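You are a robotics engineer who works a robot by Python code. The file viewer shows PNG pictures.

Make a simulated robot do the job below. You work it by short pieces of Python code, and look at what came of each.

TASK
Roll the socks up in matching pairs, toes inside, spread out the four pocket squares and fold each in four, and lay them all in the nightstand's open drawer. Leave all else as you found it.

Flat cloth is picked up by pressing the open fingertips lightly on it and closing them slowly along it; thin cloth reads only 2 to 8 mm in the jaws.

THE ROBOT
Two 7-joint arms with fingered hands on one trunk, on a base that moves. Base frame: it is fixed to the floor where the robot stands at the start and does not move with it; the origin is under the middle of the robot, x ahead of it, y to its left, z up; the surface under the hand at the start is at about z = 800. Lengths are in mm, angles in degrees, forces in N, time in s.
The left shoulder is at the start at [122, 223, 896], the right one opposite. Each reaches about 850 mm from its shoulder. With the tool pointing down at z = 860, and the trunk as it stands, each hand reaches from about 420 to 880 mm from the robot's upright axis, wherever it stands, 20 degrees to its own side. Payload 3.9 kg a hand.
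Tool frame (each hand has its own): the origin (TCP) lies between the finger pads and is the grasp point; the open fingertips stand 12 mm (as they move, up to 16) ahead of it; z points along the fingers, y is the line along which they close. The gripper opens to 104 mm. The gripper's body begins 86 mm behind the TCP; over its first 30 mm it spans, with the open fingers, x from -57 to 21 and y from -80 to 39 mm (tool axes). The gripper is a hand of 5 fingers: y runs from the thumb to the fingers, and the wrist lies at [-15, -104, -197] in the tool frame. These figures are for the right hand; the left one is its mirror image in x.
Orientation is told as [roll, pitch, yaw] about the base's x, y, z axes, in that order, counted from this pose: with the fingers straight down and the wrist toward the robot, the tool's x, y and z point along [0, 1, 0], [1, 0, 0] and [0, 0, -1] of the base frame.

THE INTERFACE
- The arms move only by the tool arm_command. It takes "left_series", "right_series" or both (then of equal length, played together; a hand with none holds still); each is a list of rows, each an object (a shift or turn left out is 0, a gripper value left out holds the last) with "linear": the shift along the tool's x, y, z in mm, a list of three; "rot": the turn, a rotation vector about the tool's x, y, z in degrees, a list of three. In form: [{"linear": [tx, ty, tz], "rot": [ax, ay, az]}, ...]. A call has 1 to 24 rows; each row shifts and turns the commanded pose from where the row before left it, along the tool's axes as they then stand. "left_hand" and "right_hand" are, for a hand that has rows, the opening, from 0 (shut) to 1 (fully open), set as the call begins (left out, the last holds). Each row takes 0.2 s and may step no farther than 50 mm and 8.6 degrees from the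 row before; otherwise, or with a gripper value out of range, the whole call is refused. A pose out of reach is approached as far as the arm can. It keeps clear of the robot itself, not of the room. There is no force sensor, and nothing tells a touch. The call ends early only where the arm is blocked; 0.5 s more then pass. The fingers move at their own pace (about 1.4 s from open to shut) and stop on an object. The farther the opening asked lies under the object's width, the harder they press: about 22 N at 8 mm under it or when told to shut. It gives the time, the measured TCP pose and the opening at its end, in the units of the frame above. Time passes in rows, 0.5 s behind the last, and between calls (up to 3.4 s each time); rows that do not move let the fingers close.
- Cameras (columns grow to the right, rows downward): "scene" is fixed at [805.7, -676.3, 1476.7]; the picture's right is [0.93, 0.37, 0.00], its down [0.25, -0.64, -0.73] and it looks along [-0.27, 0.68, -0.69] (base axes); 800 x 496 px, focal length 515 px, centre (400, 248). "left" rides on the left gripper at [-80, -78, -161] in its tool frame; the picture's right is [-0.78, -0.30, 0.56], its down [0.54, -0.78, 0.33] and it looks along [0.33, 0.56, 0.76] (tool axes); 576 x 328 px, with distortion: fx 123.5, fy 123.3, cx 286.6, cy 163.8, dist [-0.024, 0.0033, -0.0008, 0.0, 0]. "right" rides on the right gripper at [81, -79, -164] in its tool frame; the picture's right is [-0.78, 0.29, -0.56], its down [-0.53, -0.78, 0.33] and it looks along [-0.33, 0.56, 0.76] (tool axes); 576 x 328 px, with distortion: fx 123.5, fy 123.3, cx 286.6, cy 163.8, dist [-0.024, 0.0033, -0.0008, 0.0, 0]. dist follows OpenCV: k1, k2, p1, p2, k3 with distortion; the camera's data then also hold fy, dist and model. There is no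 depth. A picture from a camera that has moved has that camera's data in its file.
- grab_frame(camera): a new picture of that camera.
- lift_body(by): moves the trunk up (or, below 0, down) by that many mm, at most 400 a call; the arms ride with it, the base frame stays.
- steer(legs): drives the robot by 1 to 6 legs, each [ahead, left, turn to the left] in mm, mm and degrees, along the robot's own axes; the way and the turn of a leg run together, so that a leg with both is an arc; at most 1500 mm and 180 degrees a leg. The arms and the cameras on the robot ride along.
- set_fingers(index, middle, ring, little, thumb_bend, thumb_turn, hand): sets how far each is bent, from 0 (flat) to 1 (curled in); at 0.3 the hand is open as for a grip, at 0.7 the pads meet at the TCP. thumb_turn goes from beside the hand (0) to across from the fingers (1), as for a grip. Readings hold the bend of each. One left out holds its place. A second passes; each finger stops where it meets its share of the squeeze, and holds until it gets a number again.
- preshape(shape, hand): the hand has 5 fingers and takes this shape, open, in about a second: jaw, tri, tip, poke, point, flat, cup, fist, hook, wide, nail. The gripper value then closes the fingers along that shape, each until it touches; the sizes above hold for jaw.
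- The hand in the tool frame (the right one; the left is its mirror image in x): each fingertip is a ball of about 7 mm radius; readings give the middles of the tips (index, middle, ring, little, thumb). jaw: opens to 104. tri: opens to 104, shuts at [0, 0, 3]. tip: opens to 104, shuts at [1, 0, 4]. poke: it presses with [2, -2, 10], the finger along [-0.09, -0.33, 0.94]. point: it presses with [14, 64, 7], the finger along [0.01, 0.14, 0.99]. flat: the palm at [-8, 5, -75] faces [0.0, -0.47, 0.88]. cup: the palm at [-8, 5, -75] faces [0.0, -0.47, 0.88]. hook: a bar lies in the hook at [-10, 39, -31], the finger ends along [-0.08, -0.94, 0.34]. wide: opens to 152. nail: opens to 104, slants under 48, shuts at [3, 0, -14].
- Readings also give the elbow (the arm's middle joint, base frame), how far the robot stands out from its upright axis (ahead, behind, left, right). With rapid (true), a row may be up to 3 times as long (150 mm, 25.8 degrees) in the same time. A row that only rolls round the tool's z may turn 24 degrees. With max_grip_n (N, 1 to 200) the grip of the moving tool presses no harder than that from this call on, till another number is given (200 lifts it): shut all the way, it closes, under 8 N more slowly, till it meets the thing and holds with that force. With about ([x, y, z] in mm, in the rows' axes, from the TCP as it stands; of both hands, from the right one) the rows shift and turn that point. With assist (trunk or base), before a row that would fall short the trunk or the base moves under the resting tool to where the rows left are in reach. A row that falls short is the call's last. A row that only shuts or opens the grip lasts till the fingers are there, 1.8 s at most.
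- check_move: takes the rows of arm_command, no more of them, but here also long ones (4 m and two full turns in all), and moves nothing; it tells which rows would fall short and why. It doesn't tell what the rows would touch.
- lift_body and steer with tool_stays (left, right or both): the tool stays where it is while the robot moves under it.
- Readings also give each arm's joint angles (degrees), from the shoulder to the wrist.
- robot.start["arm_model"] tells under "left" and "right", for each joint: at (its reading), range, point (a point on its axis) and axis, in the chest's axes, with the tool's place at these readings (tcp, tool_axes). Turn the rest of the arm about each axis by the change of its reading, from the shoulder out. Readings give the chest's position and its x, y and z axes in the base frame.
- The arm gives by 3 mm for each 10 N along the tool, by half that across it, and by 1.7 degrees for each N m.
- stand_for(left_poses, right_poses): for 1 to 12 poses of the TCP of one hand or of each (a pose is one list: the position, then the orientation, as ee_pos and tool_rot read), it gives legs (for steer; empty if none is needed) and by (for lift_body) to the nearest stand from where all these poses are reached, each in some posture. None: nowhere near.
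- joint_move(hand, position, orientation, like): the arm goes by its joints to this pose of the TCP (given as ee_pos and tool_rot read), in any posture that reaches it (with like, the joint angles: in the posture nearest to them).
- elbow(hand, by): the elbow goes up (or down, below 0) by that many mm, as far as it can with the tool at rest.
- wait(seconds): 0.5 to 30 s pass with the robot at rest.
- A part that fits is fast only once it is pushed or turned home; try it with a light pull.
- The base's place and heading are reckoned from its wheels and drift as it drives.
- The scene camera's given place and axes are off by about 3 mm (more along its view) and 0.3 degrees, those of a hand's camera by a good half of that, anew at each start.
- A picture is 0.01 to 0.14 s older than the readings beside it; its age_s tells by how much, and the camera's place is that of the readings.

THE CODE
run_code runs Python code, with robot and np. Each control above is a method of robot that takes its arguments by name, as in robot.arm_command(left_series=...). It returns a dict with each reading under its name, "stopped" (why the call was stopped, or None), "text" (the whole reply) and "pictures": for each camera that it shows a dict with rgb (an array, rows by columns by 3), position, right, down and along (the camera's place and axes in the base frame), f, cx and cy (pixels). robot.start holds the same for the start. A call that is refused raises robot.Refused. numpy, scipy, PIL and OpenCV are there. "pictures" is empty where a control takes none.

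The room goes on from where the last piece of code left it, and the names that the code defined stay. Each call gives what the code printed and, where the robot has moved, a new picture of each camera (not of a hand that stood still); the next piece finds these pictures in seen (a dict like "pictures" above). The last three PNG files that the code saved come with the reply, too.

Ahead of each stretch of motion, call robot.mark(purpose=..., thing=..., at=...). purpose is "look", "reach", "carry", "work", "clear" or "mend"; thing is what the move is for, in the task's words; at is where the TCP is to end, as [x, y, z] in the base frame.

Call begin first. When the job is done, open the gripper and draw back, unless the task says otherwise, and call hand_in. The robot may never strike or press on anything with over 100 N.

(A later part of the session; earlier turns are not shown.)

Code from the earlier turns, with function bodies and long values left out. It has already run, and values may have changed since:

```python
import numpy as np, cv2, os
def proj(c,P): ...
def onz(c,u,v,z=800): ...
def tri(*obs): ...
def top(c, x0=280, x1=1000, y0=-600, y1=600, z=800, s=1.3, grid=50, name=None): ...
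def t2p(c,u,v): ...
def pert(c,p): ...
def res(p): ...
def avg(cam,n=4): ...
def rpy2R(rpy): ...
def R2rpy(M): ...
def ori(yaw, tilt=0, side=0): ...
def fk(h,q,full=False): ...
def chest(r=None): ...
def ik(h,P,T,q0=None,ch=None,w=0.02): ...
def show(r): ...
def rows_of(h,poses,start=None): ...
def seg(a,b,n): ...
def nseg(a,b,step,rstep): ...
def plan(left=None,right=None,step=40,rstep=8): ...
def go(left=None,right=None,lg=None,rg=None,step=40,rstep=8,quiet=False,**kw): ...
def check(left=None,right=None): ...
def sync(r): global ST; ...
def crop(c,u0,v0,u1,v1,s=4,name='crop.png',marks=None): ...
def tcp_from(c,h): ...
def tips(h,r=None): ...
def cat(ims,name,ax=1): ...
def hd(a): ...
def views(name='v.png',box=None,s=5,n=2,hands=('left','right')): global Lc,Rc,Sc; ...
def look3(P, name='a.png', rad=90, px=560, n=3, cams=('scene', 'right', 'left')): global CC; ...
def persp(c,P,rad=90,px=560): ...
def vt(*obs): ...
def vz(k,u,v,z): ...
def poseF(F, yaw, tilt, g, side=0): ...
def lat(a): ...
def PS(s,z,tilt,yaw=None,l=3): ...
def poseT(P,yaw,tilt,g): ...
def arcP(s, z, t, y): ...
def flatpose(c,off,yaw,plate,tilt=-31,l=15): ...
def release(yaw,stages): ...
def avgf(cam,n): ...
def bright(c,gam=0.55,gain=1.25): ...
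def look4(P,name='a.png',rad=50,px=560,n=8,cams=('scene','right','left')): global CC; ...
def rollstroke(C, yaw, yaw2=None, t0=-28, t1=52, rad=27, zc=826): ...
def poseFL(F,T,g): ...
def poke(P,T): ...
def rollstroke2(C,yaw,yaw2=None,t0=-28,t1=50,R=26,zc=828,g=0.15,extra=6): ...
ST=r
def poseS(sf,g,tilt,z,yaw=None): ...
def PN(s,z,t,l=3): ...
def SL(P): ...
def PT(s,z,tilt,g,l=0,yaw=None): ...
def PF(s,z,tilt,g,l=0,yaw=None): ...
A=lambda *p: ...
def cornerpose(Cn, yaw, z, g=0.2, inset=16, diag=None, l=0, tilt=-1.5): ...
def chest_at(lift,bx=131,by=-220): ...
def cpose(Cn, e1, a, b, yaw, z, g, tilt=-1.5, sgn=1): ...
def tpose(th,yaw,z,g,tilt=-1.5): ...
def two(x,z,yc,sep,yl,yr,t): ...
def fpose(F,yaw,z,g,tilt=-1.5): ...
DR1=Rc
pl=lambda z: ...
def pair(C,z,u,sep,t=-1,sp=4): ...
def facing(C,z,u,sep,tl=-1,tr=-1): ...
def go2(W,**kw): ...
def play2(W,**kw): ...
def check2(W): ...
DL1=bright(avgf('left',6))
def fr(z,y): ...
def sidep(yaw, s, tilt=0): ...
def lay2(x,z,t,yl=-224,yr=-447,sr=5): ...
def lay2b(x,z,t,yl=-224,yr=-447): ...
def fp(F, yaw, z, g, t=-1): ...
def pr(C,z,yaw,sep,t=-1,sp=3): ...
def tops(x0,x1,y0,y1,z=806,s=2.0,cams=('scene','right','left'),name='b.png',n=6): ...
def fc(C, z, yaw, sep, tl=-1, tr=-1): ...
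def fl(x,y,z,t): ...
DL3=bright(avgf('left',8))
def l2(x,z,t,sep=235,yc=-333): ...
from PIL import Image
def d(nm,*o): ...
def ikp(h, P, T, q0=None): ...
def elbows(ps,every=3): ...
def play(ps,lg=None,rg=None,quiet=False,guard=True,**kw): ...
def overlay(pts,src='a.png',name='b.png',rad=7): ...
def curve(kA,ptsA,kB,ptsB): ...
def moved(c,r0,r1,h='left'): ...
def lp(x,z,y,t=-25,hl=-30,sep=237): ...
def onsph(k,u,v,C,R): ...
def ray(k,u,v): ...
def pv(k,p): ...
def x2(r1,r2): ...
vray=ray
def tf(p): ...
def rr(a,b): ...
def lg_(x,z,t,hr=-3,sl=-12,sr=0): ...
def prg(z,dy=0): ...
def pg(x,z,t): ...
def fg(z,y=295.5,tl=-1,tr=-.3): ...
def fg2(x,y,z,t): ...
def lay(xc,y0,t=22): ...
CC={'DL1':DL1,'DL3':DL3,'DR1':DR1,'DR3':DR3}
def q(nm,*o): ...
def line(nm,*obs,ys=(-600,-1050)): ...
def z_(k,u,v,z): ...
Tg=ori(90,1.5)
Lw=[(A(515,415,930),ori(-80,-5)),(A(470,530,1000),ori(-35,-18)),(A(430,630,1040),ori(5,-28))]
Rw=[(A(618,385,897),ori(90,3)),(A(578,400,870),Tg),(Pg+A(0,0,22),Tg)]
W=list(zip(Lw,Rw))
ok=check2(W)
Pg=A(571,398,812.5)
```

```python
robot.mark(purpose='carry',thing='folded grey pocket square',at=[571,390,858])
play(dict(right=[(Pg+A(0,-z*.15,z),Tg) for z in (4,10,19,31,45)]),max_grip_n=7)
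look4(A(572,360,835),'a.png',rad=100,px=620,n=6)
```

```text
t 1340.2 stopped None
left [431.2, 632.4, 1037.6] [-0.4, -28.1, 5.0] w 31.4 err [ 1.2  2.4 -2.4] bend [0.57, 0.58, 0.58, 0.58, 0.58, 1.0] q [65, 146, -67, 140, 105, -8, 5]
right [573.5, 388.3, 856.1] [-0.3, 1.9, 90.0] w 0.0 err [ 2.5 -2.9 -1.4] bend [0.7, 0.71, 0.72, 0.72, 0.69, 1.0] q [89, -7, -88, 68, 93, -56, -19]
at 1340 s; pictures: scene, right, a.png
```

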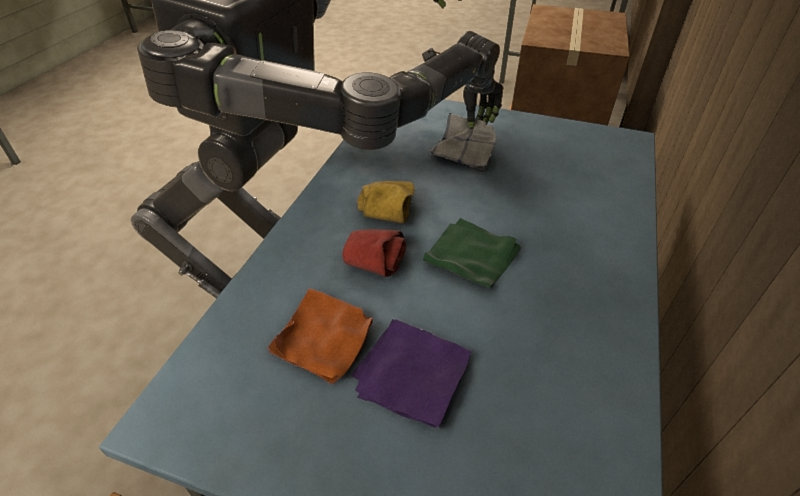

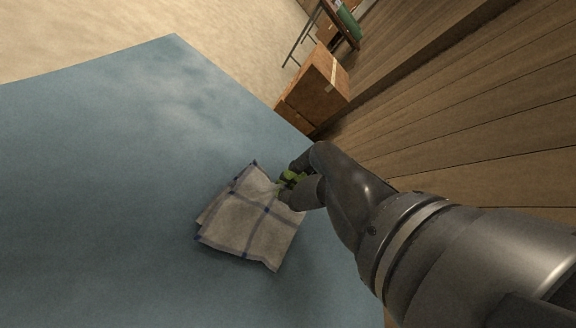

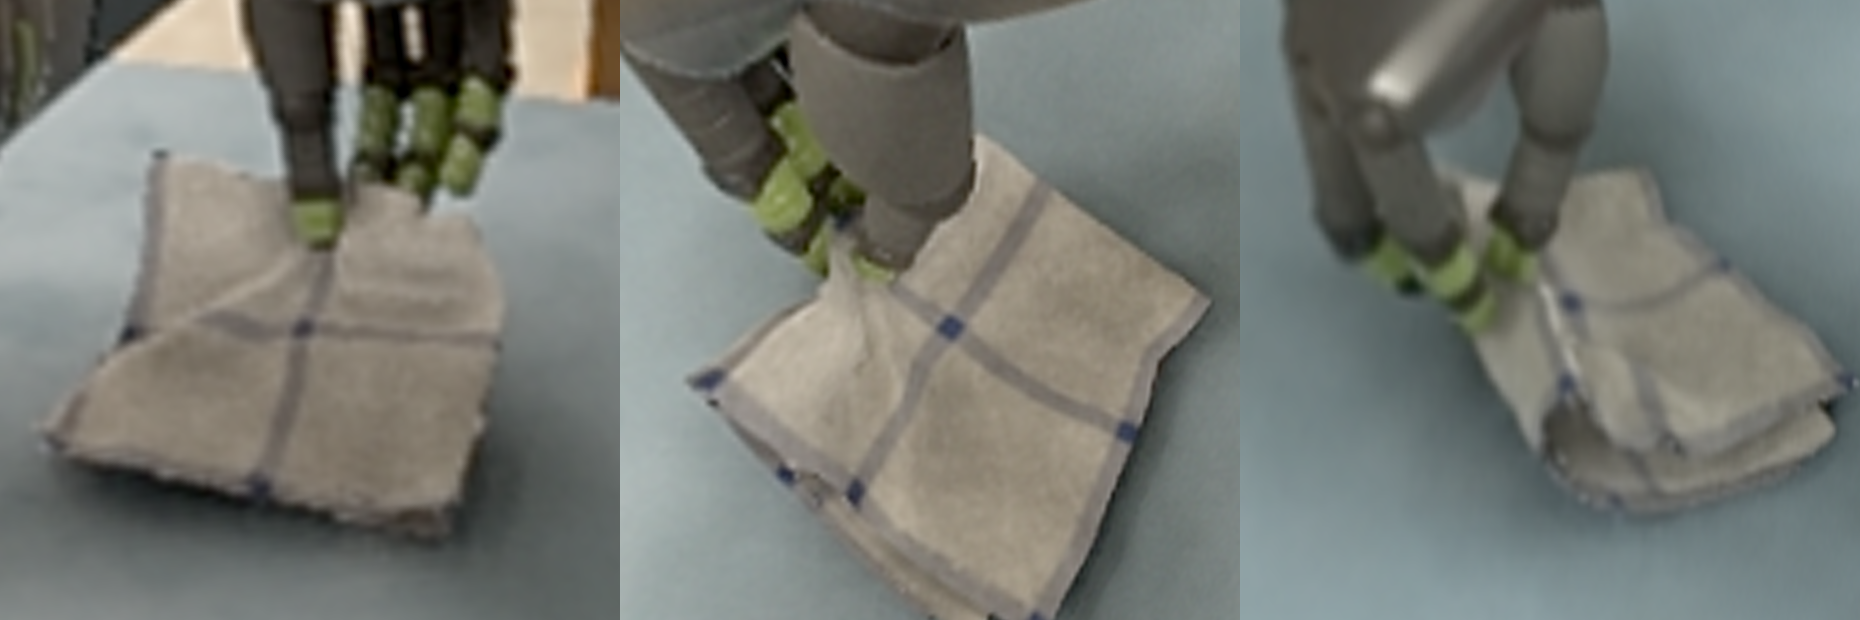

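```python
W=[(A(570,360,915),ori(88,4)),(A(565,290,1010),ori(72,10))]
r=check(right=W)
if 'every row' in r['text']:
    robot.mark(purpose='carry',thing='folded grey pocket square',at=[565,290,1010])
    go(right=W,step=22,max_grip_n=7)
    look4(A(565,285,950),'a.png',rad=110,px=620,n=8)
```

```text
every row is in reach
right fingertips at the last pose, as now bent (base frame): [[562.0, 294.0, 1004.0], [577.0, 286.0, 1006.0], [593.0, 280.0, 1009.0], [608.0, 279.0, 1021.0], [563.0, 279.0, 1008.0]]
t 1342.6 stopped None
left [431.3, 632.5, 1037.6] [-0.5, -28.2, 5.0] w 31.4 err [ 1.3  2.5 -2.4] bend [0.57, 0.58, 0.58, 0.58, 0.58, 1.0] q [65, 146, -68, 139, 105, -8, 5]
right [566.7, 288.4, 1009.5] [-0.5, 10.3, 71.8] w 0.0 err [ 1.7 -1.6 -0.5] bend [0.7, 0.71, 0.72, 0.72, 0.69, 1.0] q [109, 6, -84, 85, 98, -72, 8]
at 1343 s; pictures: scene, right, a.png
```

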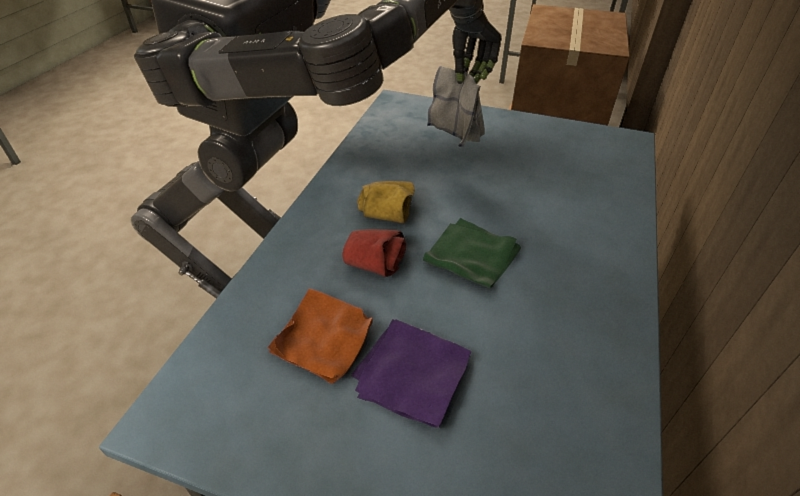

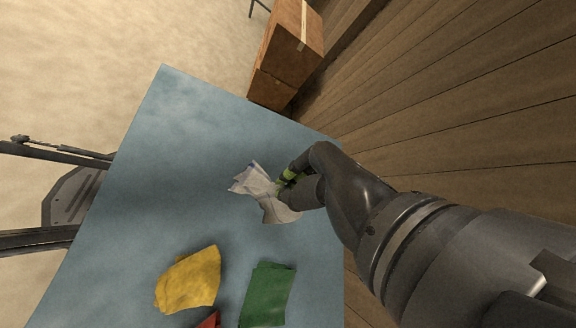

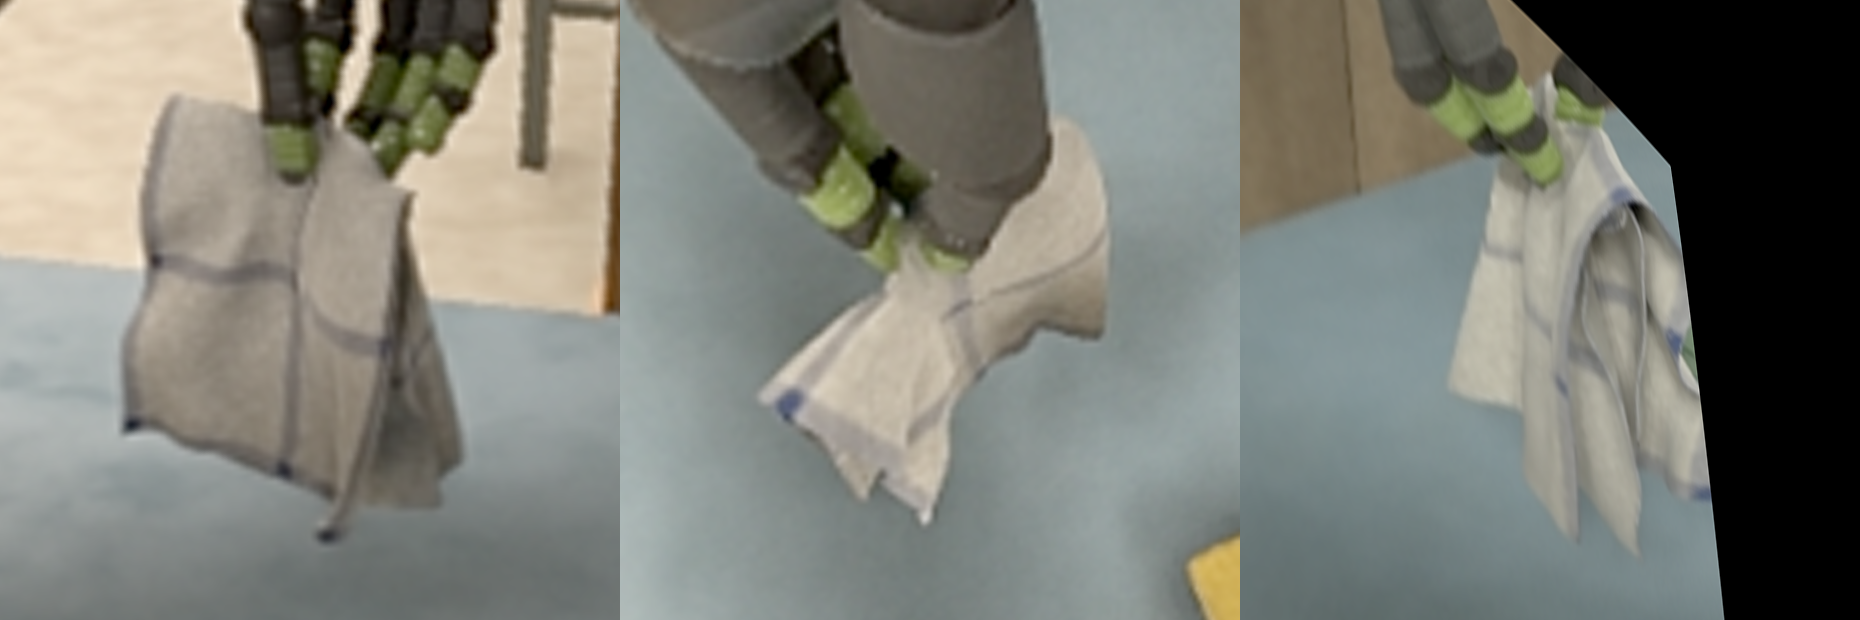

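```python
robot.mark(purpose='carry',thing='folded grey pocket square',at=[563,-128,1010])
r=robot.steer(legs=[[2,-416,0]]);sync(r);print(r['stopped'],r['robot x, y, heading'],r['right_ee_pos'],r['left_ee_pos'],r['left_elbow'],r['right_elbow'])
S=bright(avgf('scene',6))
for h in ('left','right'):
    print(h,np.round(proj(S,tips(h)[4]),1))
crop(S,250,0,650,330,3,'a.png',marks=list(tips('right'))+list(tips('left')))
```

```text
None [123.4, -242.5, -0.8] [564.8, -117.7, 1008.8] [428.1, 225.3, 1036.2] [-47.0, 181.0, 1243.0] [486.0, -481.0, 1175.0]
left [378.6  73. ]
right [381.3 197.8]
at 1347 s; pictures: scene, right, left, a.png
```

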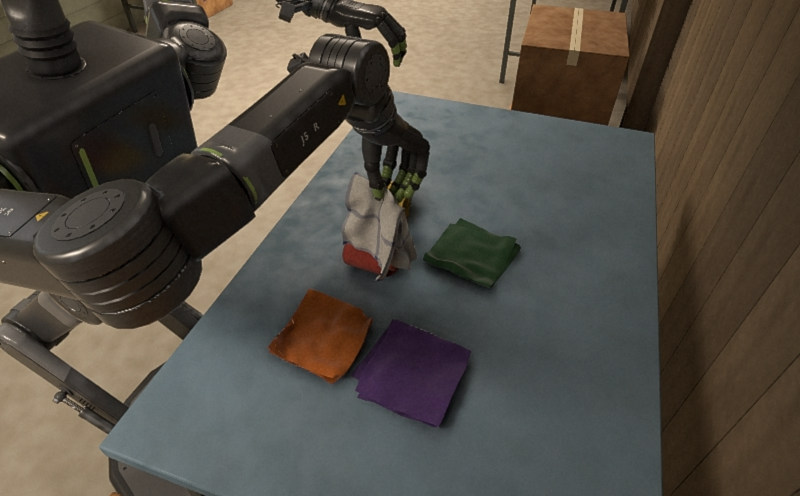

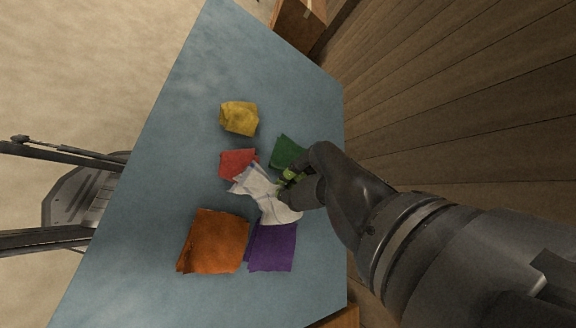

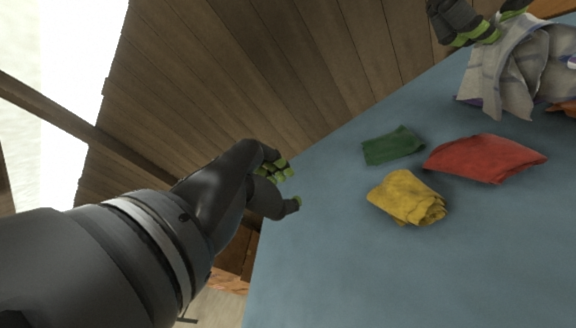

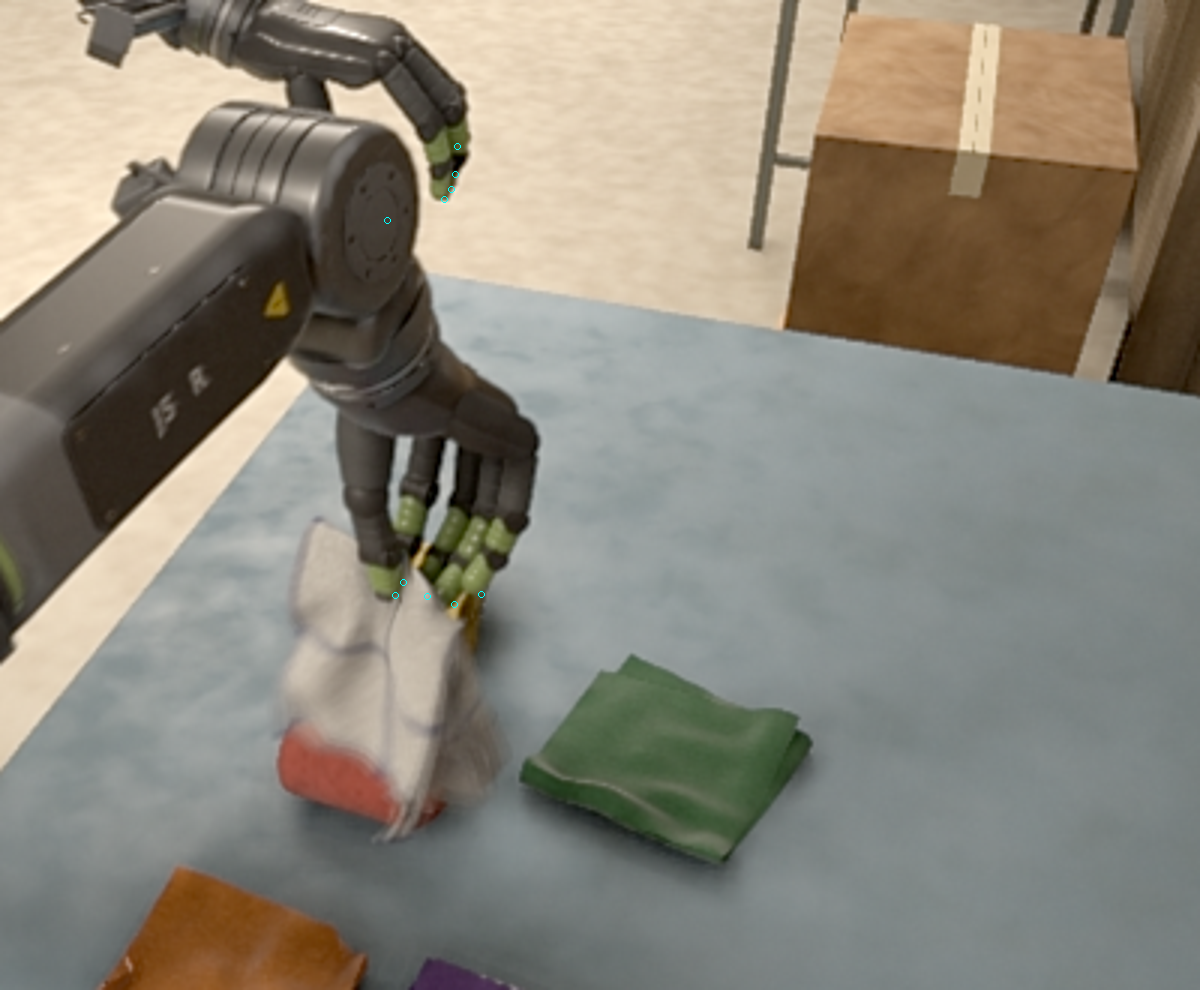

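```python
Rc=bright(avgf('right',10));S=bright(avgf('scene',10))
cat([top(S,400,800,-380,-140,z=808,s=2.4,grid=20),top(Rc,400,800,-380,-140,z=808,s=2.4,grid=20)],'a.png')
cat([top(S,380,800,-140,180,z=812,s=2.2,grid=20),top(Rc,380,800,-140,180,z=812,s=2.2,grid=20)],'b.png')
```

```text
at 1349 s; pictures: a.png, b.png
```

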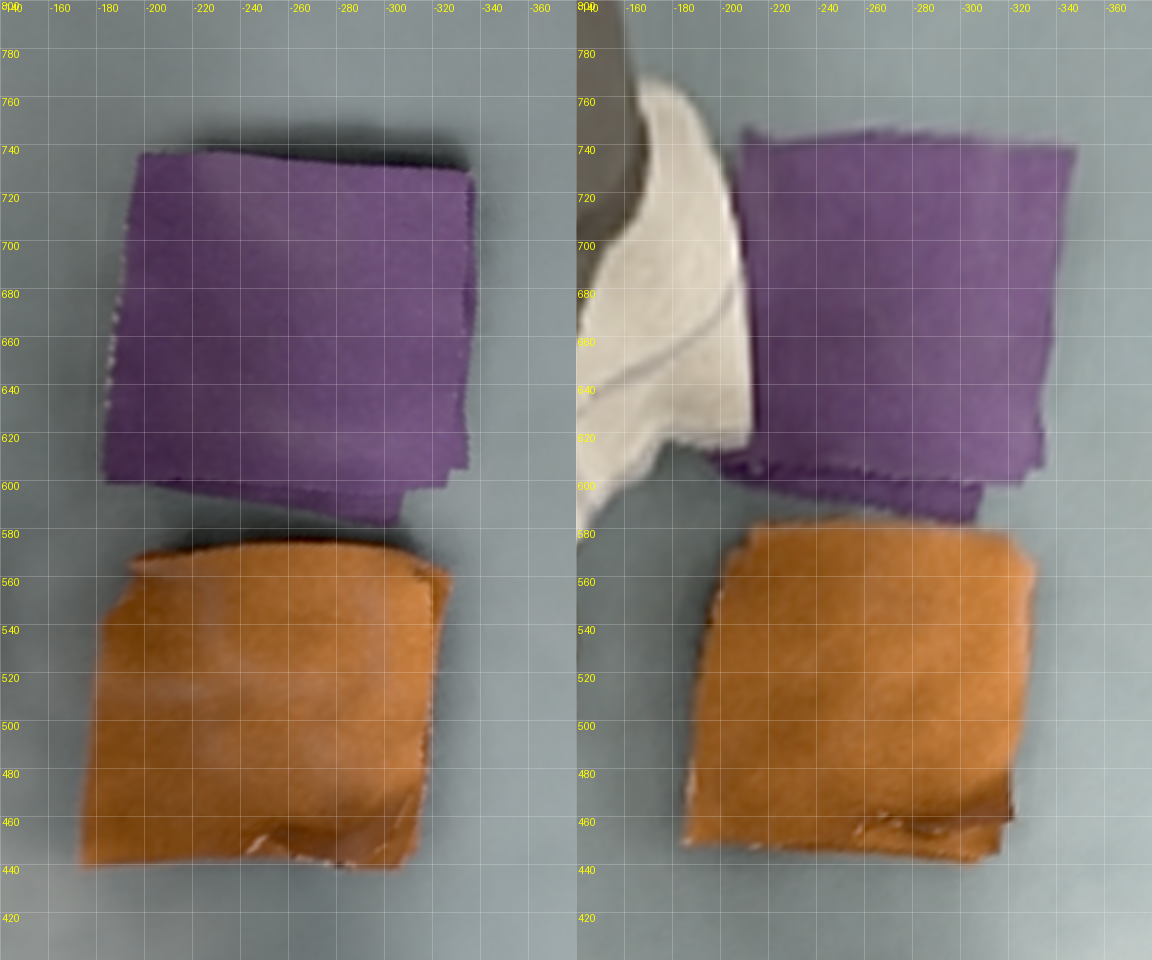

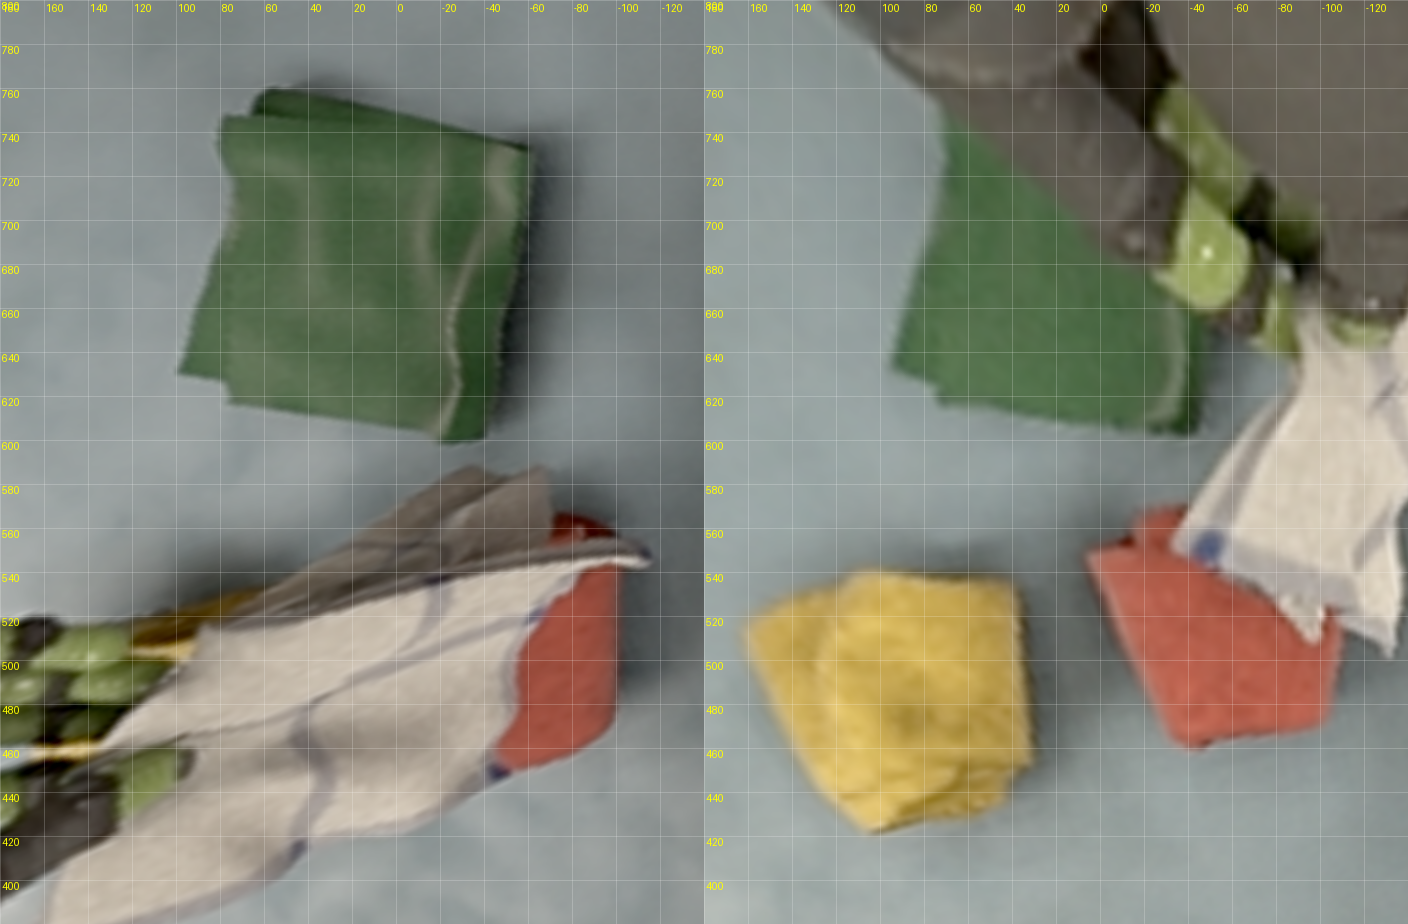

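```python
W=[(A(570,-380,1005),ori(15,8)),(A(555,-640,985),ori(-55,12)),(A(545,-715,950),ori(-88,18))]
r=check(right=W);print(elbows(plan(None,W)))
if 'every row' in r['text']:
    robot.mark(purpose='carry',thing='folded grey pocket square',at=[545,-715,950])
    go(right=W,step=40,rstep=8,max_grip_n=7)
    DA=bright(avgf('right',10));Image.fromarray(DA['rgb']).resize((1728,984),Image.BICUBIC).save('a.png')
    top(DA,300,760,-1150,-500,z=655,s=1.6,grid=50,name='b.png')
    print(ST['right_elbow'])
```

```text
every row is in reach
right fingertips at the last pose, as now bent (base frame): [[551.0, -719.0, 943.0], [534.0, -717.0, 945.0], [517.0, -718.0, 948.0], [502.0, -723.0, 959.0], [545.0, -706.0, 948.0]]
{'right': array([[ 478., -510., 1183.],
       [ 448., -599., 1191.],
       [ 399., -671., 1192.],
       [ 348., -718., 1187.],
       [ 304., -748., 1177.],
       [ 269., -765., 1165.],
       [ 252., -773., 1153.],
       [ 244., -776., 1143.]])}
t 1354.8 stopped None
left [427.3, 221.4, 1038.2] [-0.4, -28.2, 5.2] w 31.4 err [-0.8 -3.9  2. ] bend [0.57, 0.58, 0.58, 0.58, 0.58, 1.0] q [65, 146, -68, 139, 105, -8, 5]
right [544.4, -716.6, 946.6] [0.1, 18.4, -87.9] w 0.0 err [-0.6 -1.6 -3.4] bend [0.7, 0.71, 0.72, 0.72, 0.69, 1.0] q [115, 78, -100, 102, 78, -104, 108]
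[247.0, -783.0, 1127.0]
at 1356 s; pictures: scene, right, a.png, b.png
```

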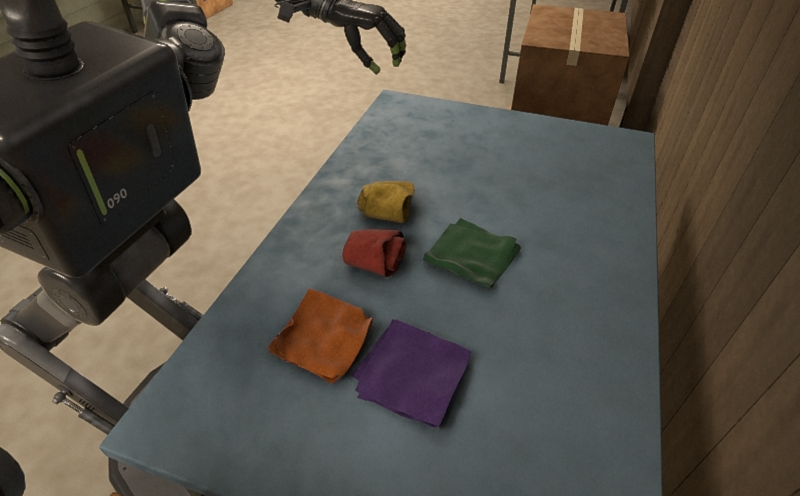

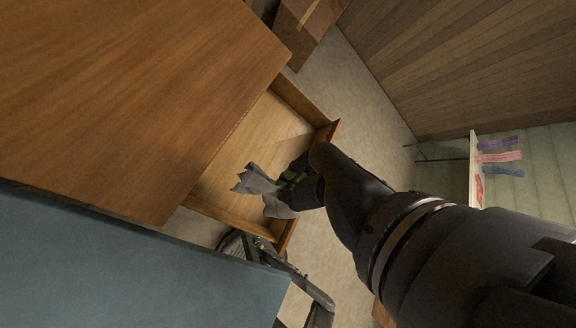

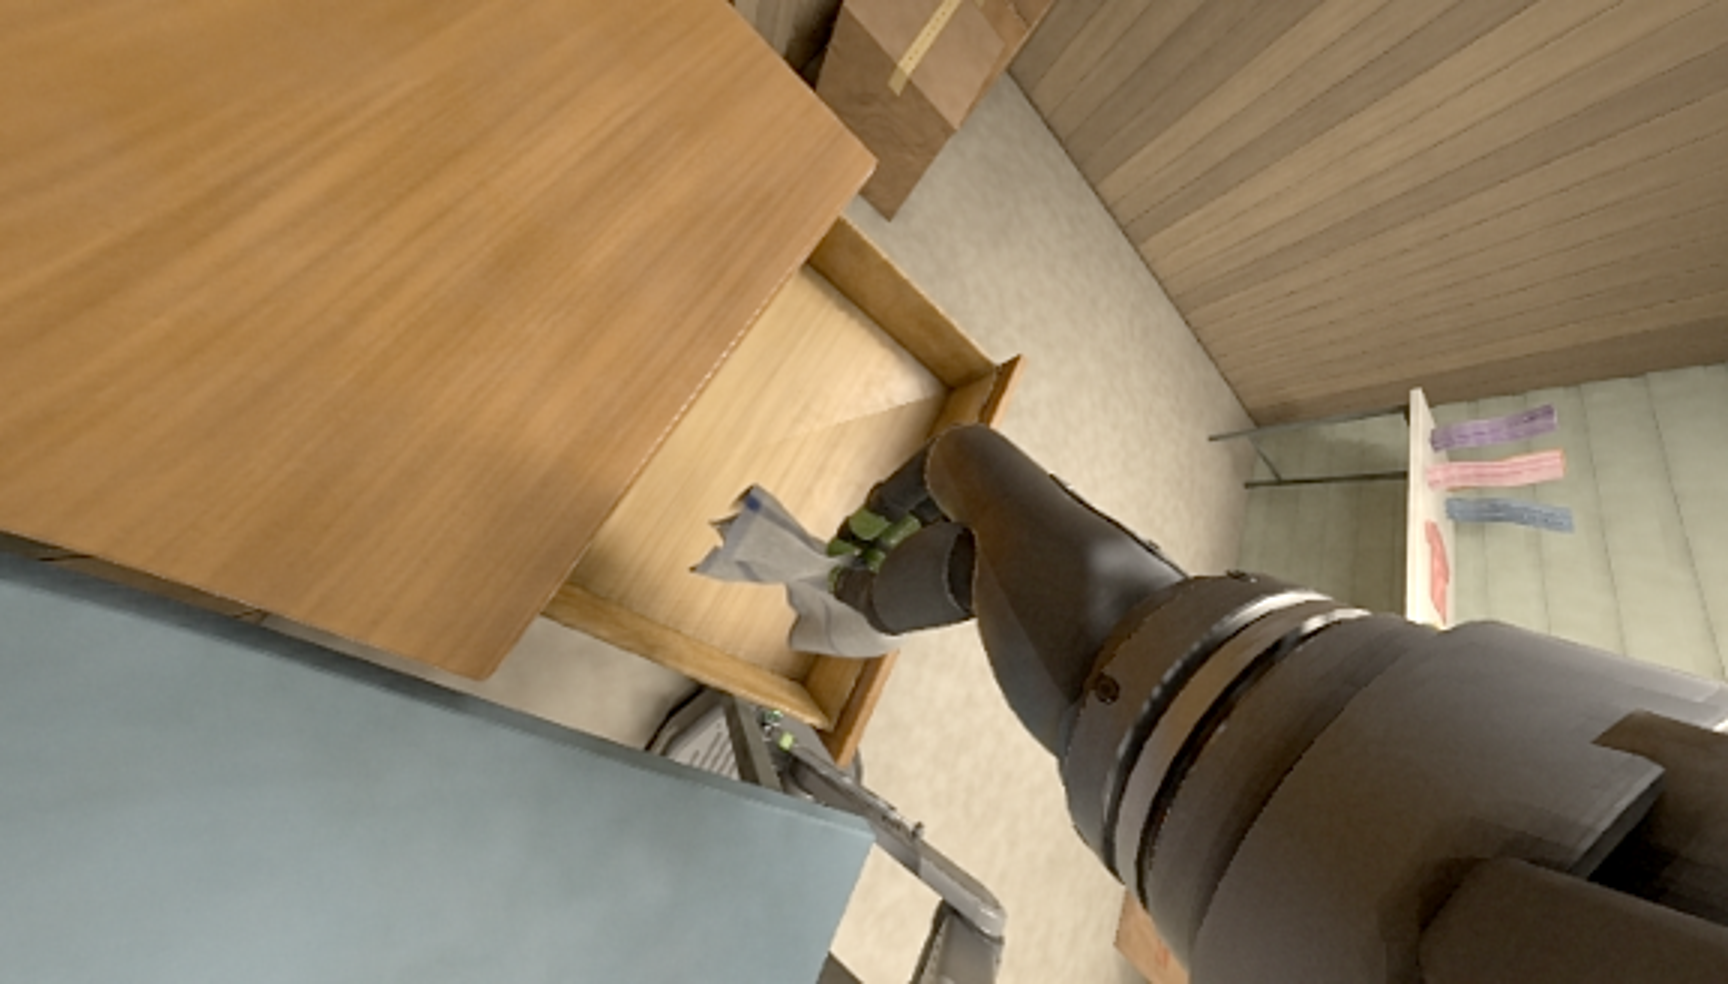

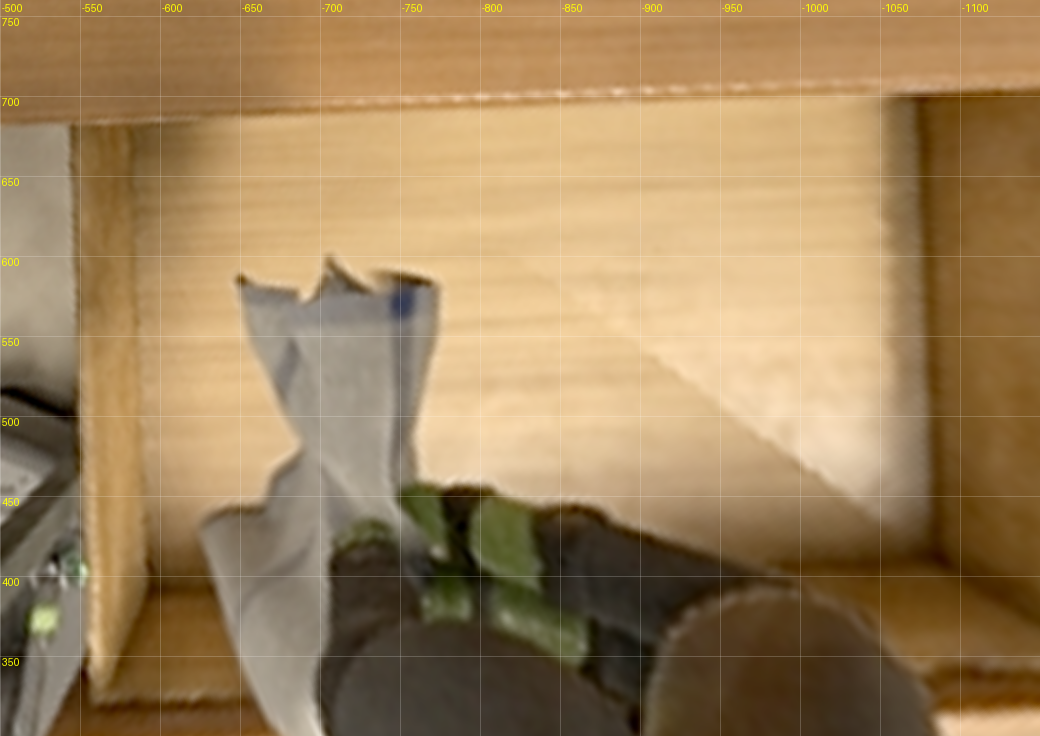

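```python
def p3(u,v): return (DA,(u+.5)/3-.5,(v+.5)/3-.5)
persp(DL1,A(500,-750,720),300,620);V1=dict(DL1['virt']);persp(DL3,A(500,-750,720),300,620);V3=dict(DL3['virt']);persp(DR1,A(500,-750,720),300,620);VR=dict(DR1['virt'])
print('floor far front',tri(p3(948,389),(V1,373,214),(V3,440,224)))
print('panel far',tri(p3(1022,356),(V1,394,129),(V3,481,135)))
print('far wall top',tri(p3(996,366),(V1,378,154),(V3,452,159)))
print('top far corner',tri(p3(877,160),(V1,190,112)))
print('panel near',tri(p3(846,766),(V1,560,441),(VR,525,479)))
for z in (650,655,660,665): print(z,onz(*p3(806,683),z).round(),onz(*p3(948,389),z).round(),onz(*p3(806,262),z).round(),onz(*p3(570,583),z).round())
for z in (745,750,755): print('walltop',z,onz(*p3(829,722),z).round(),onz(*p3(990,368),z).round())
print('top edge',onz(*p3(490,680),800).round(),onz(*p3(877,160),800).round(),DA['position'])
```

```text
floor far front (array([  404.4, -1093.5,   644.8]), [6.3, 6.1, 0.2])
panel far (array([  378.5, -1126.8,   770.6]), [11.1, 5.6, 5.5])
far wall top (array([  404.3, -1095. ,   746.9]), [3.0, 4.3, 1.8])
top far corner (array([  686.3, -1123.8,   798.8]), [2.2, 2.2])
panel near (array([ 355. , -565.8,  769. ]), [4.0, 3.1, 1.6])
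650 [ 385. -595.  650.] [  413. -1086.   650.] [  700. -1077.   650.] [ 678. -580.  650.]
655 [ 387. -596.  655.] [  416. -1082.   655.] [  699. -1072.   655.] [ 677. -581.  655.]
660 [ 390. -597.  660.] [  418. -1078.   660.] [  698. -1068.   660.] [ 677. -582.  660.]
665 [ 392. -598.  665.] [  420. -1073.   665.] [  698. -1064.   665.] [ 676. -583.  665.]
walltop 745 [ 386. -590.  745.] [  414. -1085.   745.]
walltop 750 [ 389. -591.  750.] [  417. -1080.   750.]
walltop 755 [ 392. -592.  755.] [  419. -1075.   755.]
top edge [ 662. -541.  800.] [  688. -1121.   800.] [ 622.7 -690.1 1127. ]
at 1356 s; pictures: none, as the robot has not moved
```

```python
q90=[100,30,-80,80,110,-75,-70]
for P_,t in (((605,-820,790),32),((605,-640,678),17),((605,-640,678),25),((620,-990,790),32),((620,-810,678),17),((470,-820,790),32),((465,-640,678),17),((485,-990,790),32),((475,-810,678),17)):
    a=ik('right',A(*P_),ori(92.8,t),q0=q90,w=.002);b=ik('right',A(*P_),ori(-87.2,-t),w=.002)
    print(P_,t,'| +90:',a[0],a[1],a[2],a[3],'| -90:',b[0],b[1],b[2],b[3])
```

```text
(605, -820, 790) 32 | +90: [  86.   62.  -91.   56.   97.  -80. -101.] 0.0 0.0 [ 327. -748. 1071.] | -90: [  84.   58. -110.   85.   27. -100.  128.] 0.0 0.0 [ 343. -736. 1056.]
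(605, -640, 678) 17 | +90: [ 66.  55. -79.  67. 101. -68. -88.] 0.0 0.0 [ 341. -723. 1002.] | -90: [  77.   40. -111.   84.   43. -100.  145.] 0.0 0.0 [ 409. -662. 1009.]
(605, -640, 678) 25 | +90: [ 69.  54. -85.  72.  92. -67. -79.] 0.0 0.0 [ 347. -721. 1009.] | -90: [  78.   34. -117.   80.   43. -104.  149.] 0.0 0.0 [ 425. -637. 1005.]
(620, -990, 790) 32 | +90: [  83.   49.  -80.    7.   91.  -75. -138.] 26.4 10.8 [ 384. -704. 1055.] | -90: [ 71.  60. -90.  53.  19. -72. 110.] 0.0 0.0 [ 325. -741. 1026.]
(620, -810, 678) 17 | +90: [  71.   39.  -66.    7.   96.  -83. -131.] 5.0 2.1 [ 404. -662.  997.] | -90: [ 65.  53. -91.  69.  29. -84. 123.] 0.0 0.0 [ 345. -716.  991.]
(470, -820, 790) 32 | +90: [ 75.  88. -85.  90.  94. -75. -92.] 0.0 0.0 [ 192. -792. 1091.] | -90: [  77.   77. -109.  113.   20. -108.  136.] 0.0 0.0 [ 243. -782. 1066.]
(465, -640, 678) 17 | +90: [ 59.  77. -84. 100.  98. -56. -78.] 0.0 0.0 [ 237. -780. 1045.] | -90: [  71.   53. -113.  112.   37. -110.  161.] 0.0 0.0 [ 349. -718. 1004.]
(485, -990, 790) 32 | +90: [  79.   71.  -86.   33.  100.  -83. -133.] 0.0 0.0 [ 282. -769. 1067.] | -90: [ 62.  83. -90.  86.  16. -78. 122.] 0.0 0.0 [ 208. -789. 1069.]
(475, -810, 678) 17 | +90: [  50.   76.  -70.   67.  111.  -69. -113.] 0.0 0.0 [ 232. -779. 1035.] | -90: [ 47.  73. -82. 100.  22. -90. 135.] 0.0 0.0 [ 239. -773. 1015.]
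at 1356 s; pictures: none, as the robot has not moved
```

```python
H=-87.2
W=[(A(572,-815,875),sidep(H,0,-15)),(A(587,-848,800),sidep(H,0,-40))]
W2=[(A(588,-843,776),sidep(H,0,-40)),(A(594,-832,762),sidep(H,0,-38)),(A(602,-805,748),sidep(H,0,-34)),(A(610,-751,733),sidep(H,3,-26)),(A(612,-700,698),sidep(H,8,-12)),(A(611,-664,679),sidep(H,10,-3))]
for P_,T_ in W+W2: print(P_,'cam',(P_+T_@A(81,-79,-164)).round(),'wrist',(P_+T_@A(-15,-104,-197)).round(),'body',(P_+T_@A(21,-80,-86)).round())
r=check(right=W+W2);print(elbows(plan(None,W+W2)))
if 'every row' in r['text']:
    robot.mark(purpose='carry',thing='folded grey pocket square',at=[611,-664,679])
    go(right=W,step=25,rstep=6,max_grip_n=7)
    for i in range(2): look4(A(587,-850,735),'a.png',rad=130,px=800,n=8,cams=('right',))
```

```text
[ 572. -815.  875.] cam [ 647. -692. 1013.] wrist [ 550. -664. 1038.] body [ 588. -715.  937.]
[ 587. -848.  800.] cam [ 660. -678.  875.] wrist [ 562. -643.  884.] body [ 602. -731.  814.]
[ 588. -843.  776.] cam [ 661. -673.  851.] wrist [ 563. -638.  860.] body [ 603. -726.  790.]
[ 594. -832.  762.] cam [ 667. -665.  843.] wrist [ 569. -630.  853.] body [ 609. -715.  781.]
[ 602. -805.  748.] cam [ 675. -644.  840.] wrist [ 577. -610.  853.] body [ 617. -690.  775.]
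[ 610. -751.  733.] cam [ 678. -605.  850.] wrist [ 579. -572.  864.] body [ 623. -641.  776.]
[ 612. -700.  698.] cam [ 667. -586.  852.] wrist [ 566. -559.  865.] body [ 619. -603.  768.]
[ 611. -664.  679.] cam [ 659. -574.  850.] wrist [ 557. -552.  865.] body [ 613. -579.  763.]
every row is in reach
right fingertips at the last pose, as now bent (base frame): [[617.0, -668.0, 674.0], [600.0, -666.0, 672.0], [583.0, -665.0, 672.0], [566.0, -666.0, 681.0], [610.0, -654.0, 673.0]]
{'right': array([[ 250., -779., 1139.],
       [ 268., -776., 1120.],
       [ 302., -762., 1086.],
       [ 335., -736., 1033.],
       [ 361., -716., 1028.],
       [ 344., -718.,  996.],
       [ 324., -717.,  965.]])}
t 1359.2 stopped None
left [427.6, 221.5, 1038.2] [-0.4, -28.2, 5.2] w 31.4 err [-0.5 -3.8  2. ] bend [0.57, 0.58, 0.58, 0.58, 0.58, 1.0] q [65, 146, -68, 139, 105, -8, 5]
right [587.3, -848.0, 796.0] [0.4, -39.7, -87.4] w 0.0 err [ 0.3  0.  -4. ] bend [0.7, 0.71, 0.72, 0.72, 0.69, 1.0] q [89, 59, -122, 87, 25, -101, 134]
at 1360 s; pictures: scene, right, a.png
```

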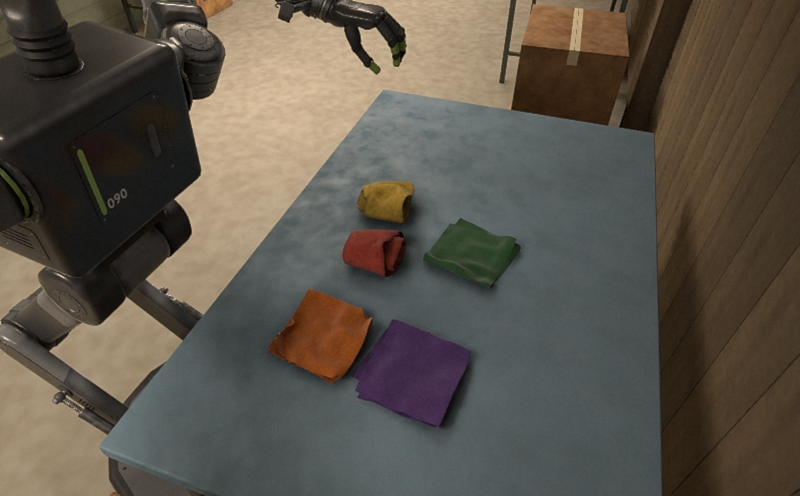

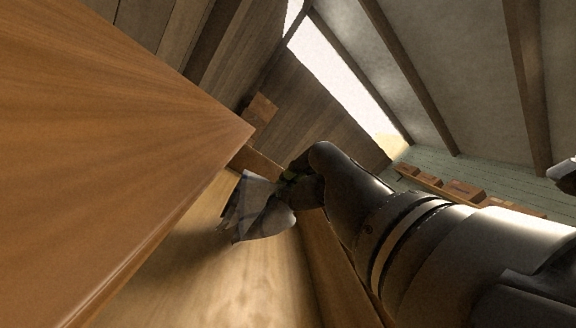

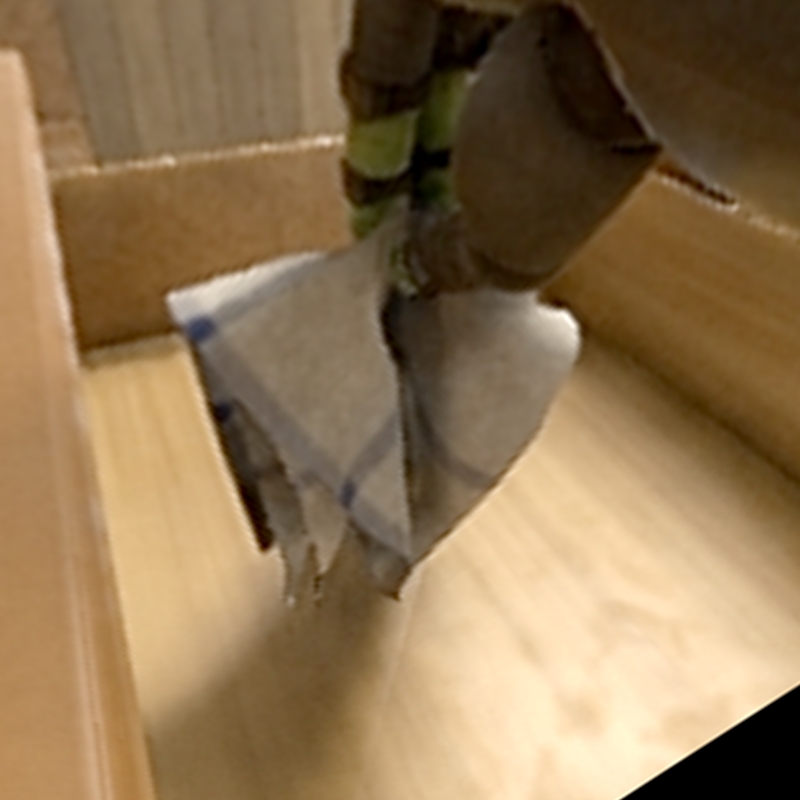

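```python
W=[(A(587,-810,806),sidep(H,0,-12)),(A(587,-765,802),sidep(H,0,16))]
W2=[(A(588,-768,778),sidep(H,0,16)),(A(594,-780,763),sidep(H,0,16)),(A(603,-808,749),sidep(H,2,15)),(A(614,-860,733),sidep(H,6,12)),(A(621,-910,698),sidep(H,11,8)),(A(624,-945,680),sidep(H,15,4))]
r=check(right=W+W2);print(elbows(plan(None,W+W2)));print(ikp('right',*W2[-1]))
if 'every row' in r['text']:
    robot.mark(purpose='mend',thing='folded grey pocket square: uncurl before laying',at=[587,-765,802])
    go(right=W,step=25,rstep=7,max_grip_n=7)
    for i in range(2): look4(A(587,-765,735),'a.png',rad=130,px=800,n=8,cams=('right',))
```

```text
every row is in reach
right fingertips at the last pose, as now bent (base frame): [[631.0, -948.0, 673.0], [614.0, -947.0, 670.0], [597.0, -946.0, 669.0], [579.0, -949.0, 676.0], [623.0, -936.0, 674.0]]
{'right': array([[ 321., -750., 1060.],
       [ 296., -764., 1079.],
       [ 281., -771., 1084.],
       [ 287., -767., 1065.],
       [ 289., -762., 1043.],
       [ 302., -746., 1002.]])}
(array([ 63.,  62., -85.,  45.,  59., -42.,  96.]), 0.0, 0.0, array([ 306., -746., 1011.]))
t 1361.9 stopped None
left [427.5, 221.3, 1038.1] [-0.4, -28.2, 5.2] w 31.4 err [-0.6 -4.   1.9] bend [0.57, 0.58, 0.58, 0.58, 0.58, 1.0] q [65, 146, -68, 139, 105, -8, 5]
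right [587.1, -765.4, 798.5] [-0.1, 16.2, -87.2] w 0.0 err [ 0.1 -0.4 -3.5] bend [0.7, 0.71, 0.72, 0.72, 0.69, 1.0] q [97, 72, -107, 87, 70, -80, 106]
at 1363 s; pictures: scene, right, a.png
```

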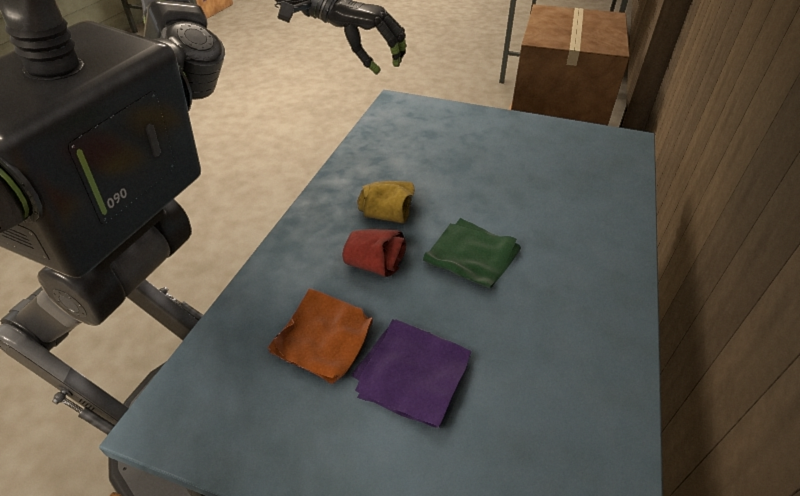

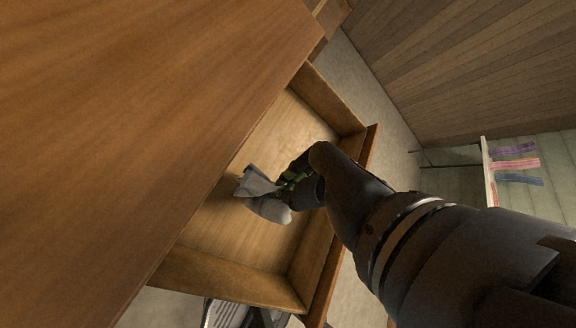

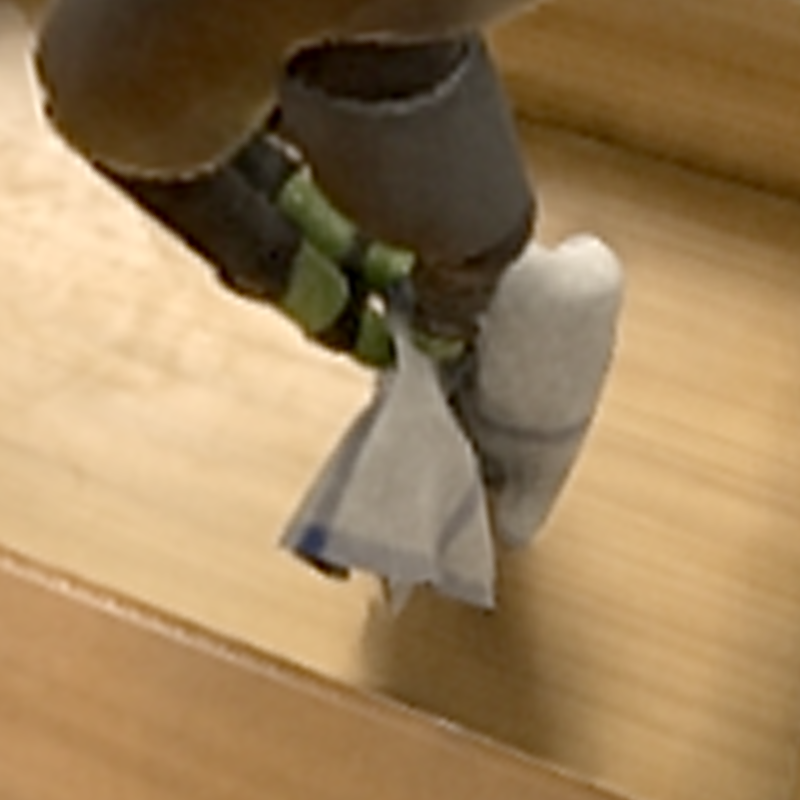

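```python
W=[(A(587,-766,797),sidep(H,0,40))]
r=check(right=W)
if 'every row' in r['text']:
    go(right=W,rstep=8,max_grip_n=7)
    for i in range(2): look4(A(587,-765,735),'a.png',rad=130,px=800,n=8,cams=('right',))
```

```text
every row is in reach
right fingertips at the last pose, as now bent (base frame): [[593.0, -767.0, 788.0], [576.0, -767.0, 790.0], [559.0, -768.0, 794.0], [545.0, -777.0, 803.0], [586.0, -758.0, 798.0]]
t 1364.4 stopped None
left [427.5, 221.1, 1038.3] [-0.4, -28.2, 5.2] w 31.4 err [-0.6 -4.2  2.1] bend [0.57, 0.58, 0.58, 0.58, 0.58, 1.0] q [65, 146, -68, 139, 105, -8, 5]
right [587.2, -766.8, 793.7] [0.1, 40.4, -87.0] w 0.0 err [ 0.2 -0.8 -3.3] bend [0.7, 0.71, 0.72, 0.72, 0.69, 1.0] q [91, 72, -101, 68, 98, -76, 81]
at 1365 s; pictures: scene, right, a.png
```

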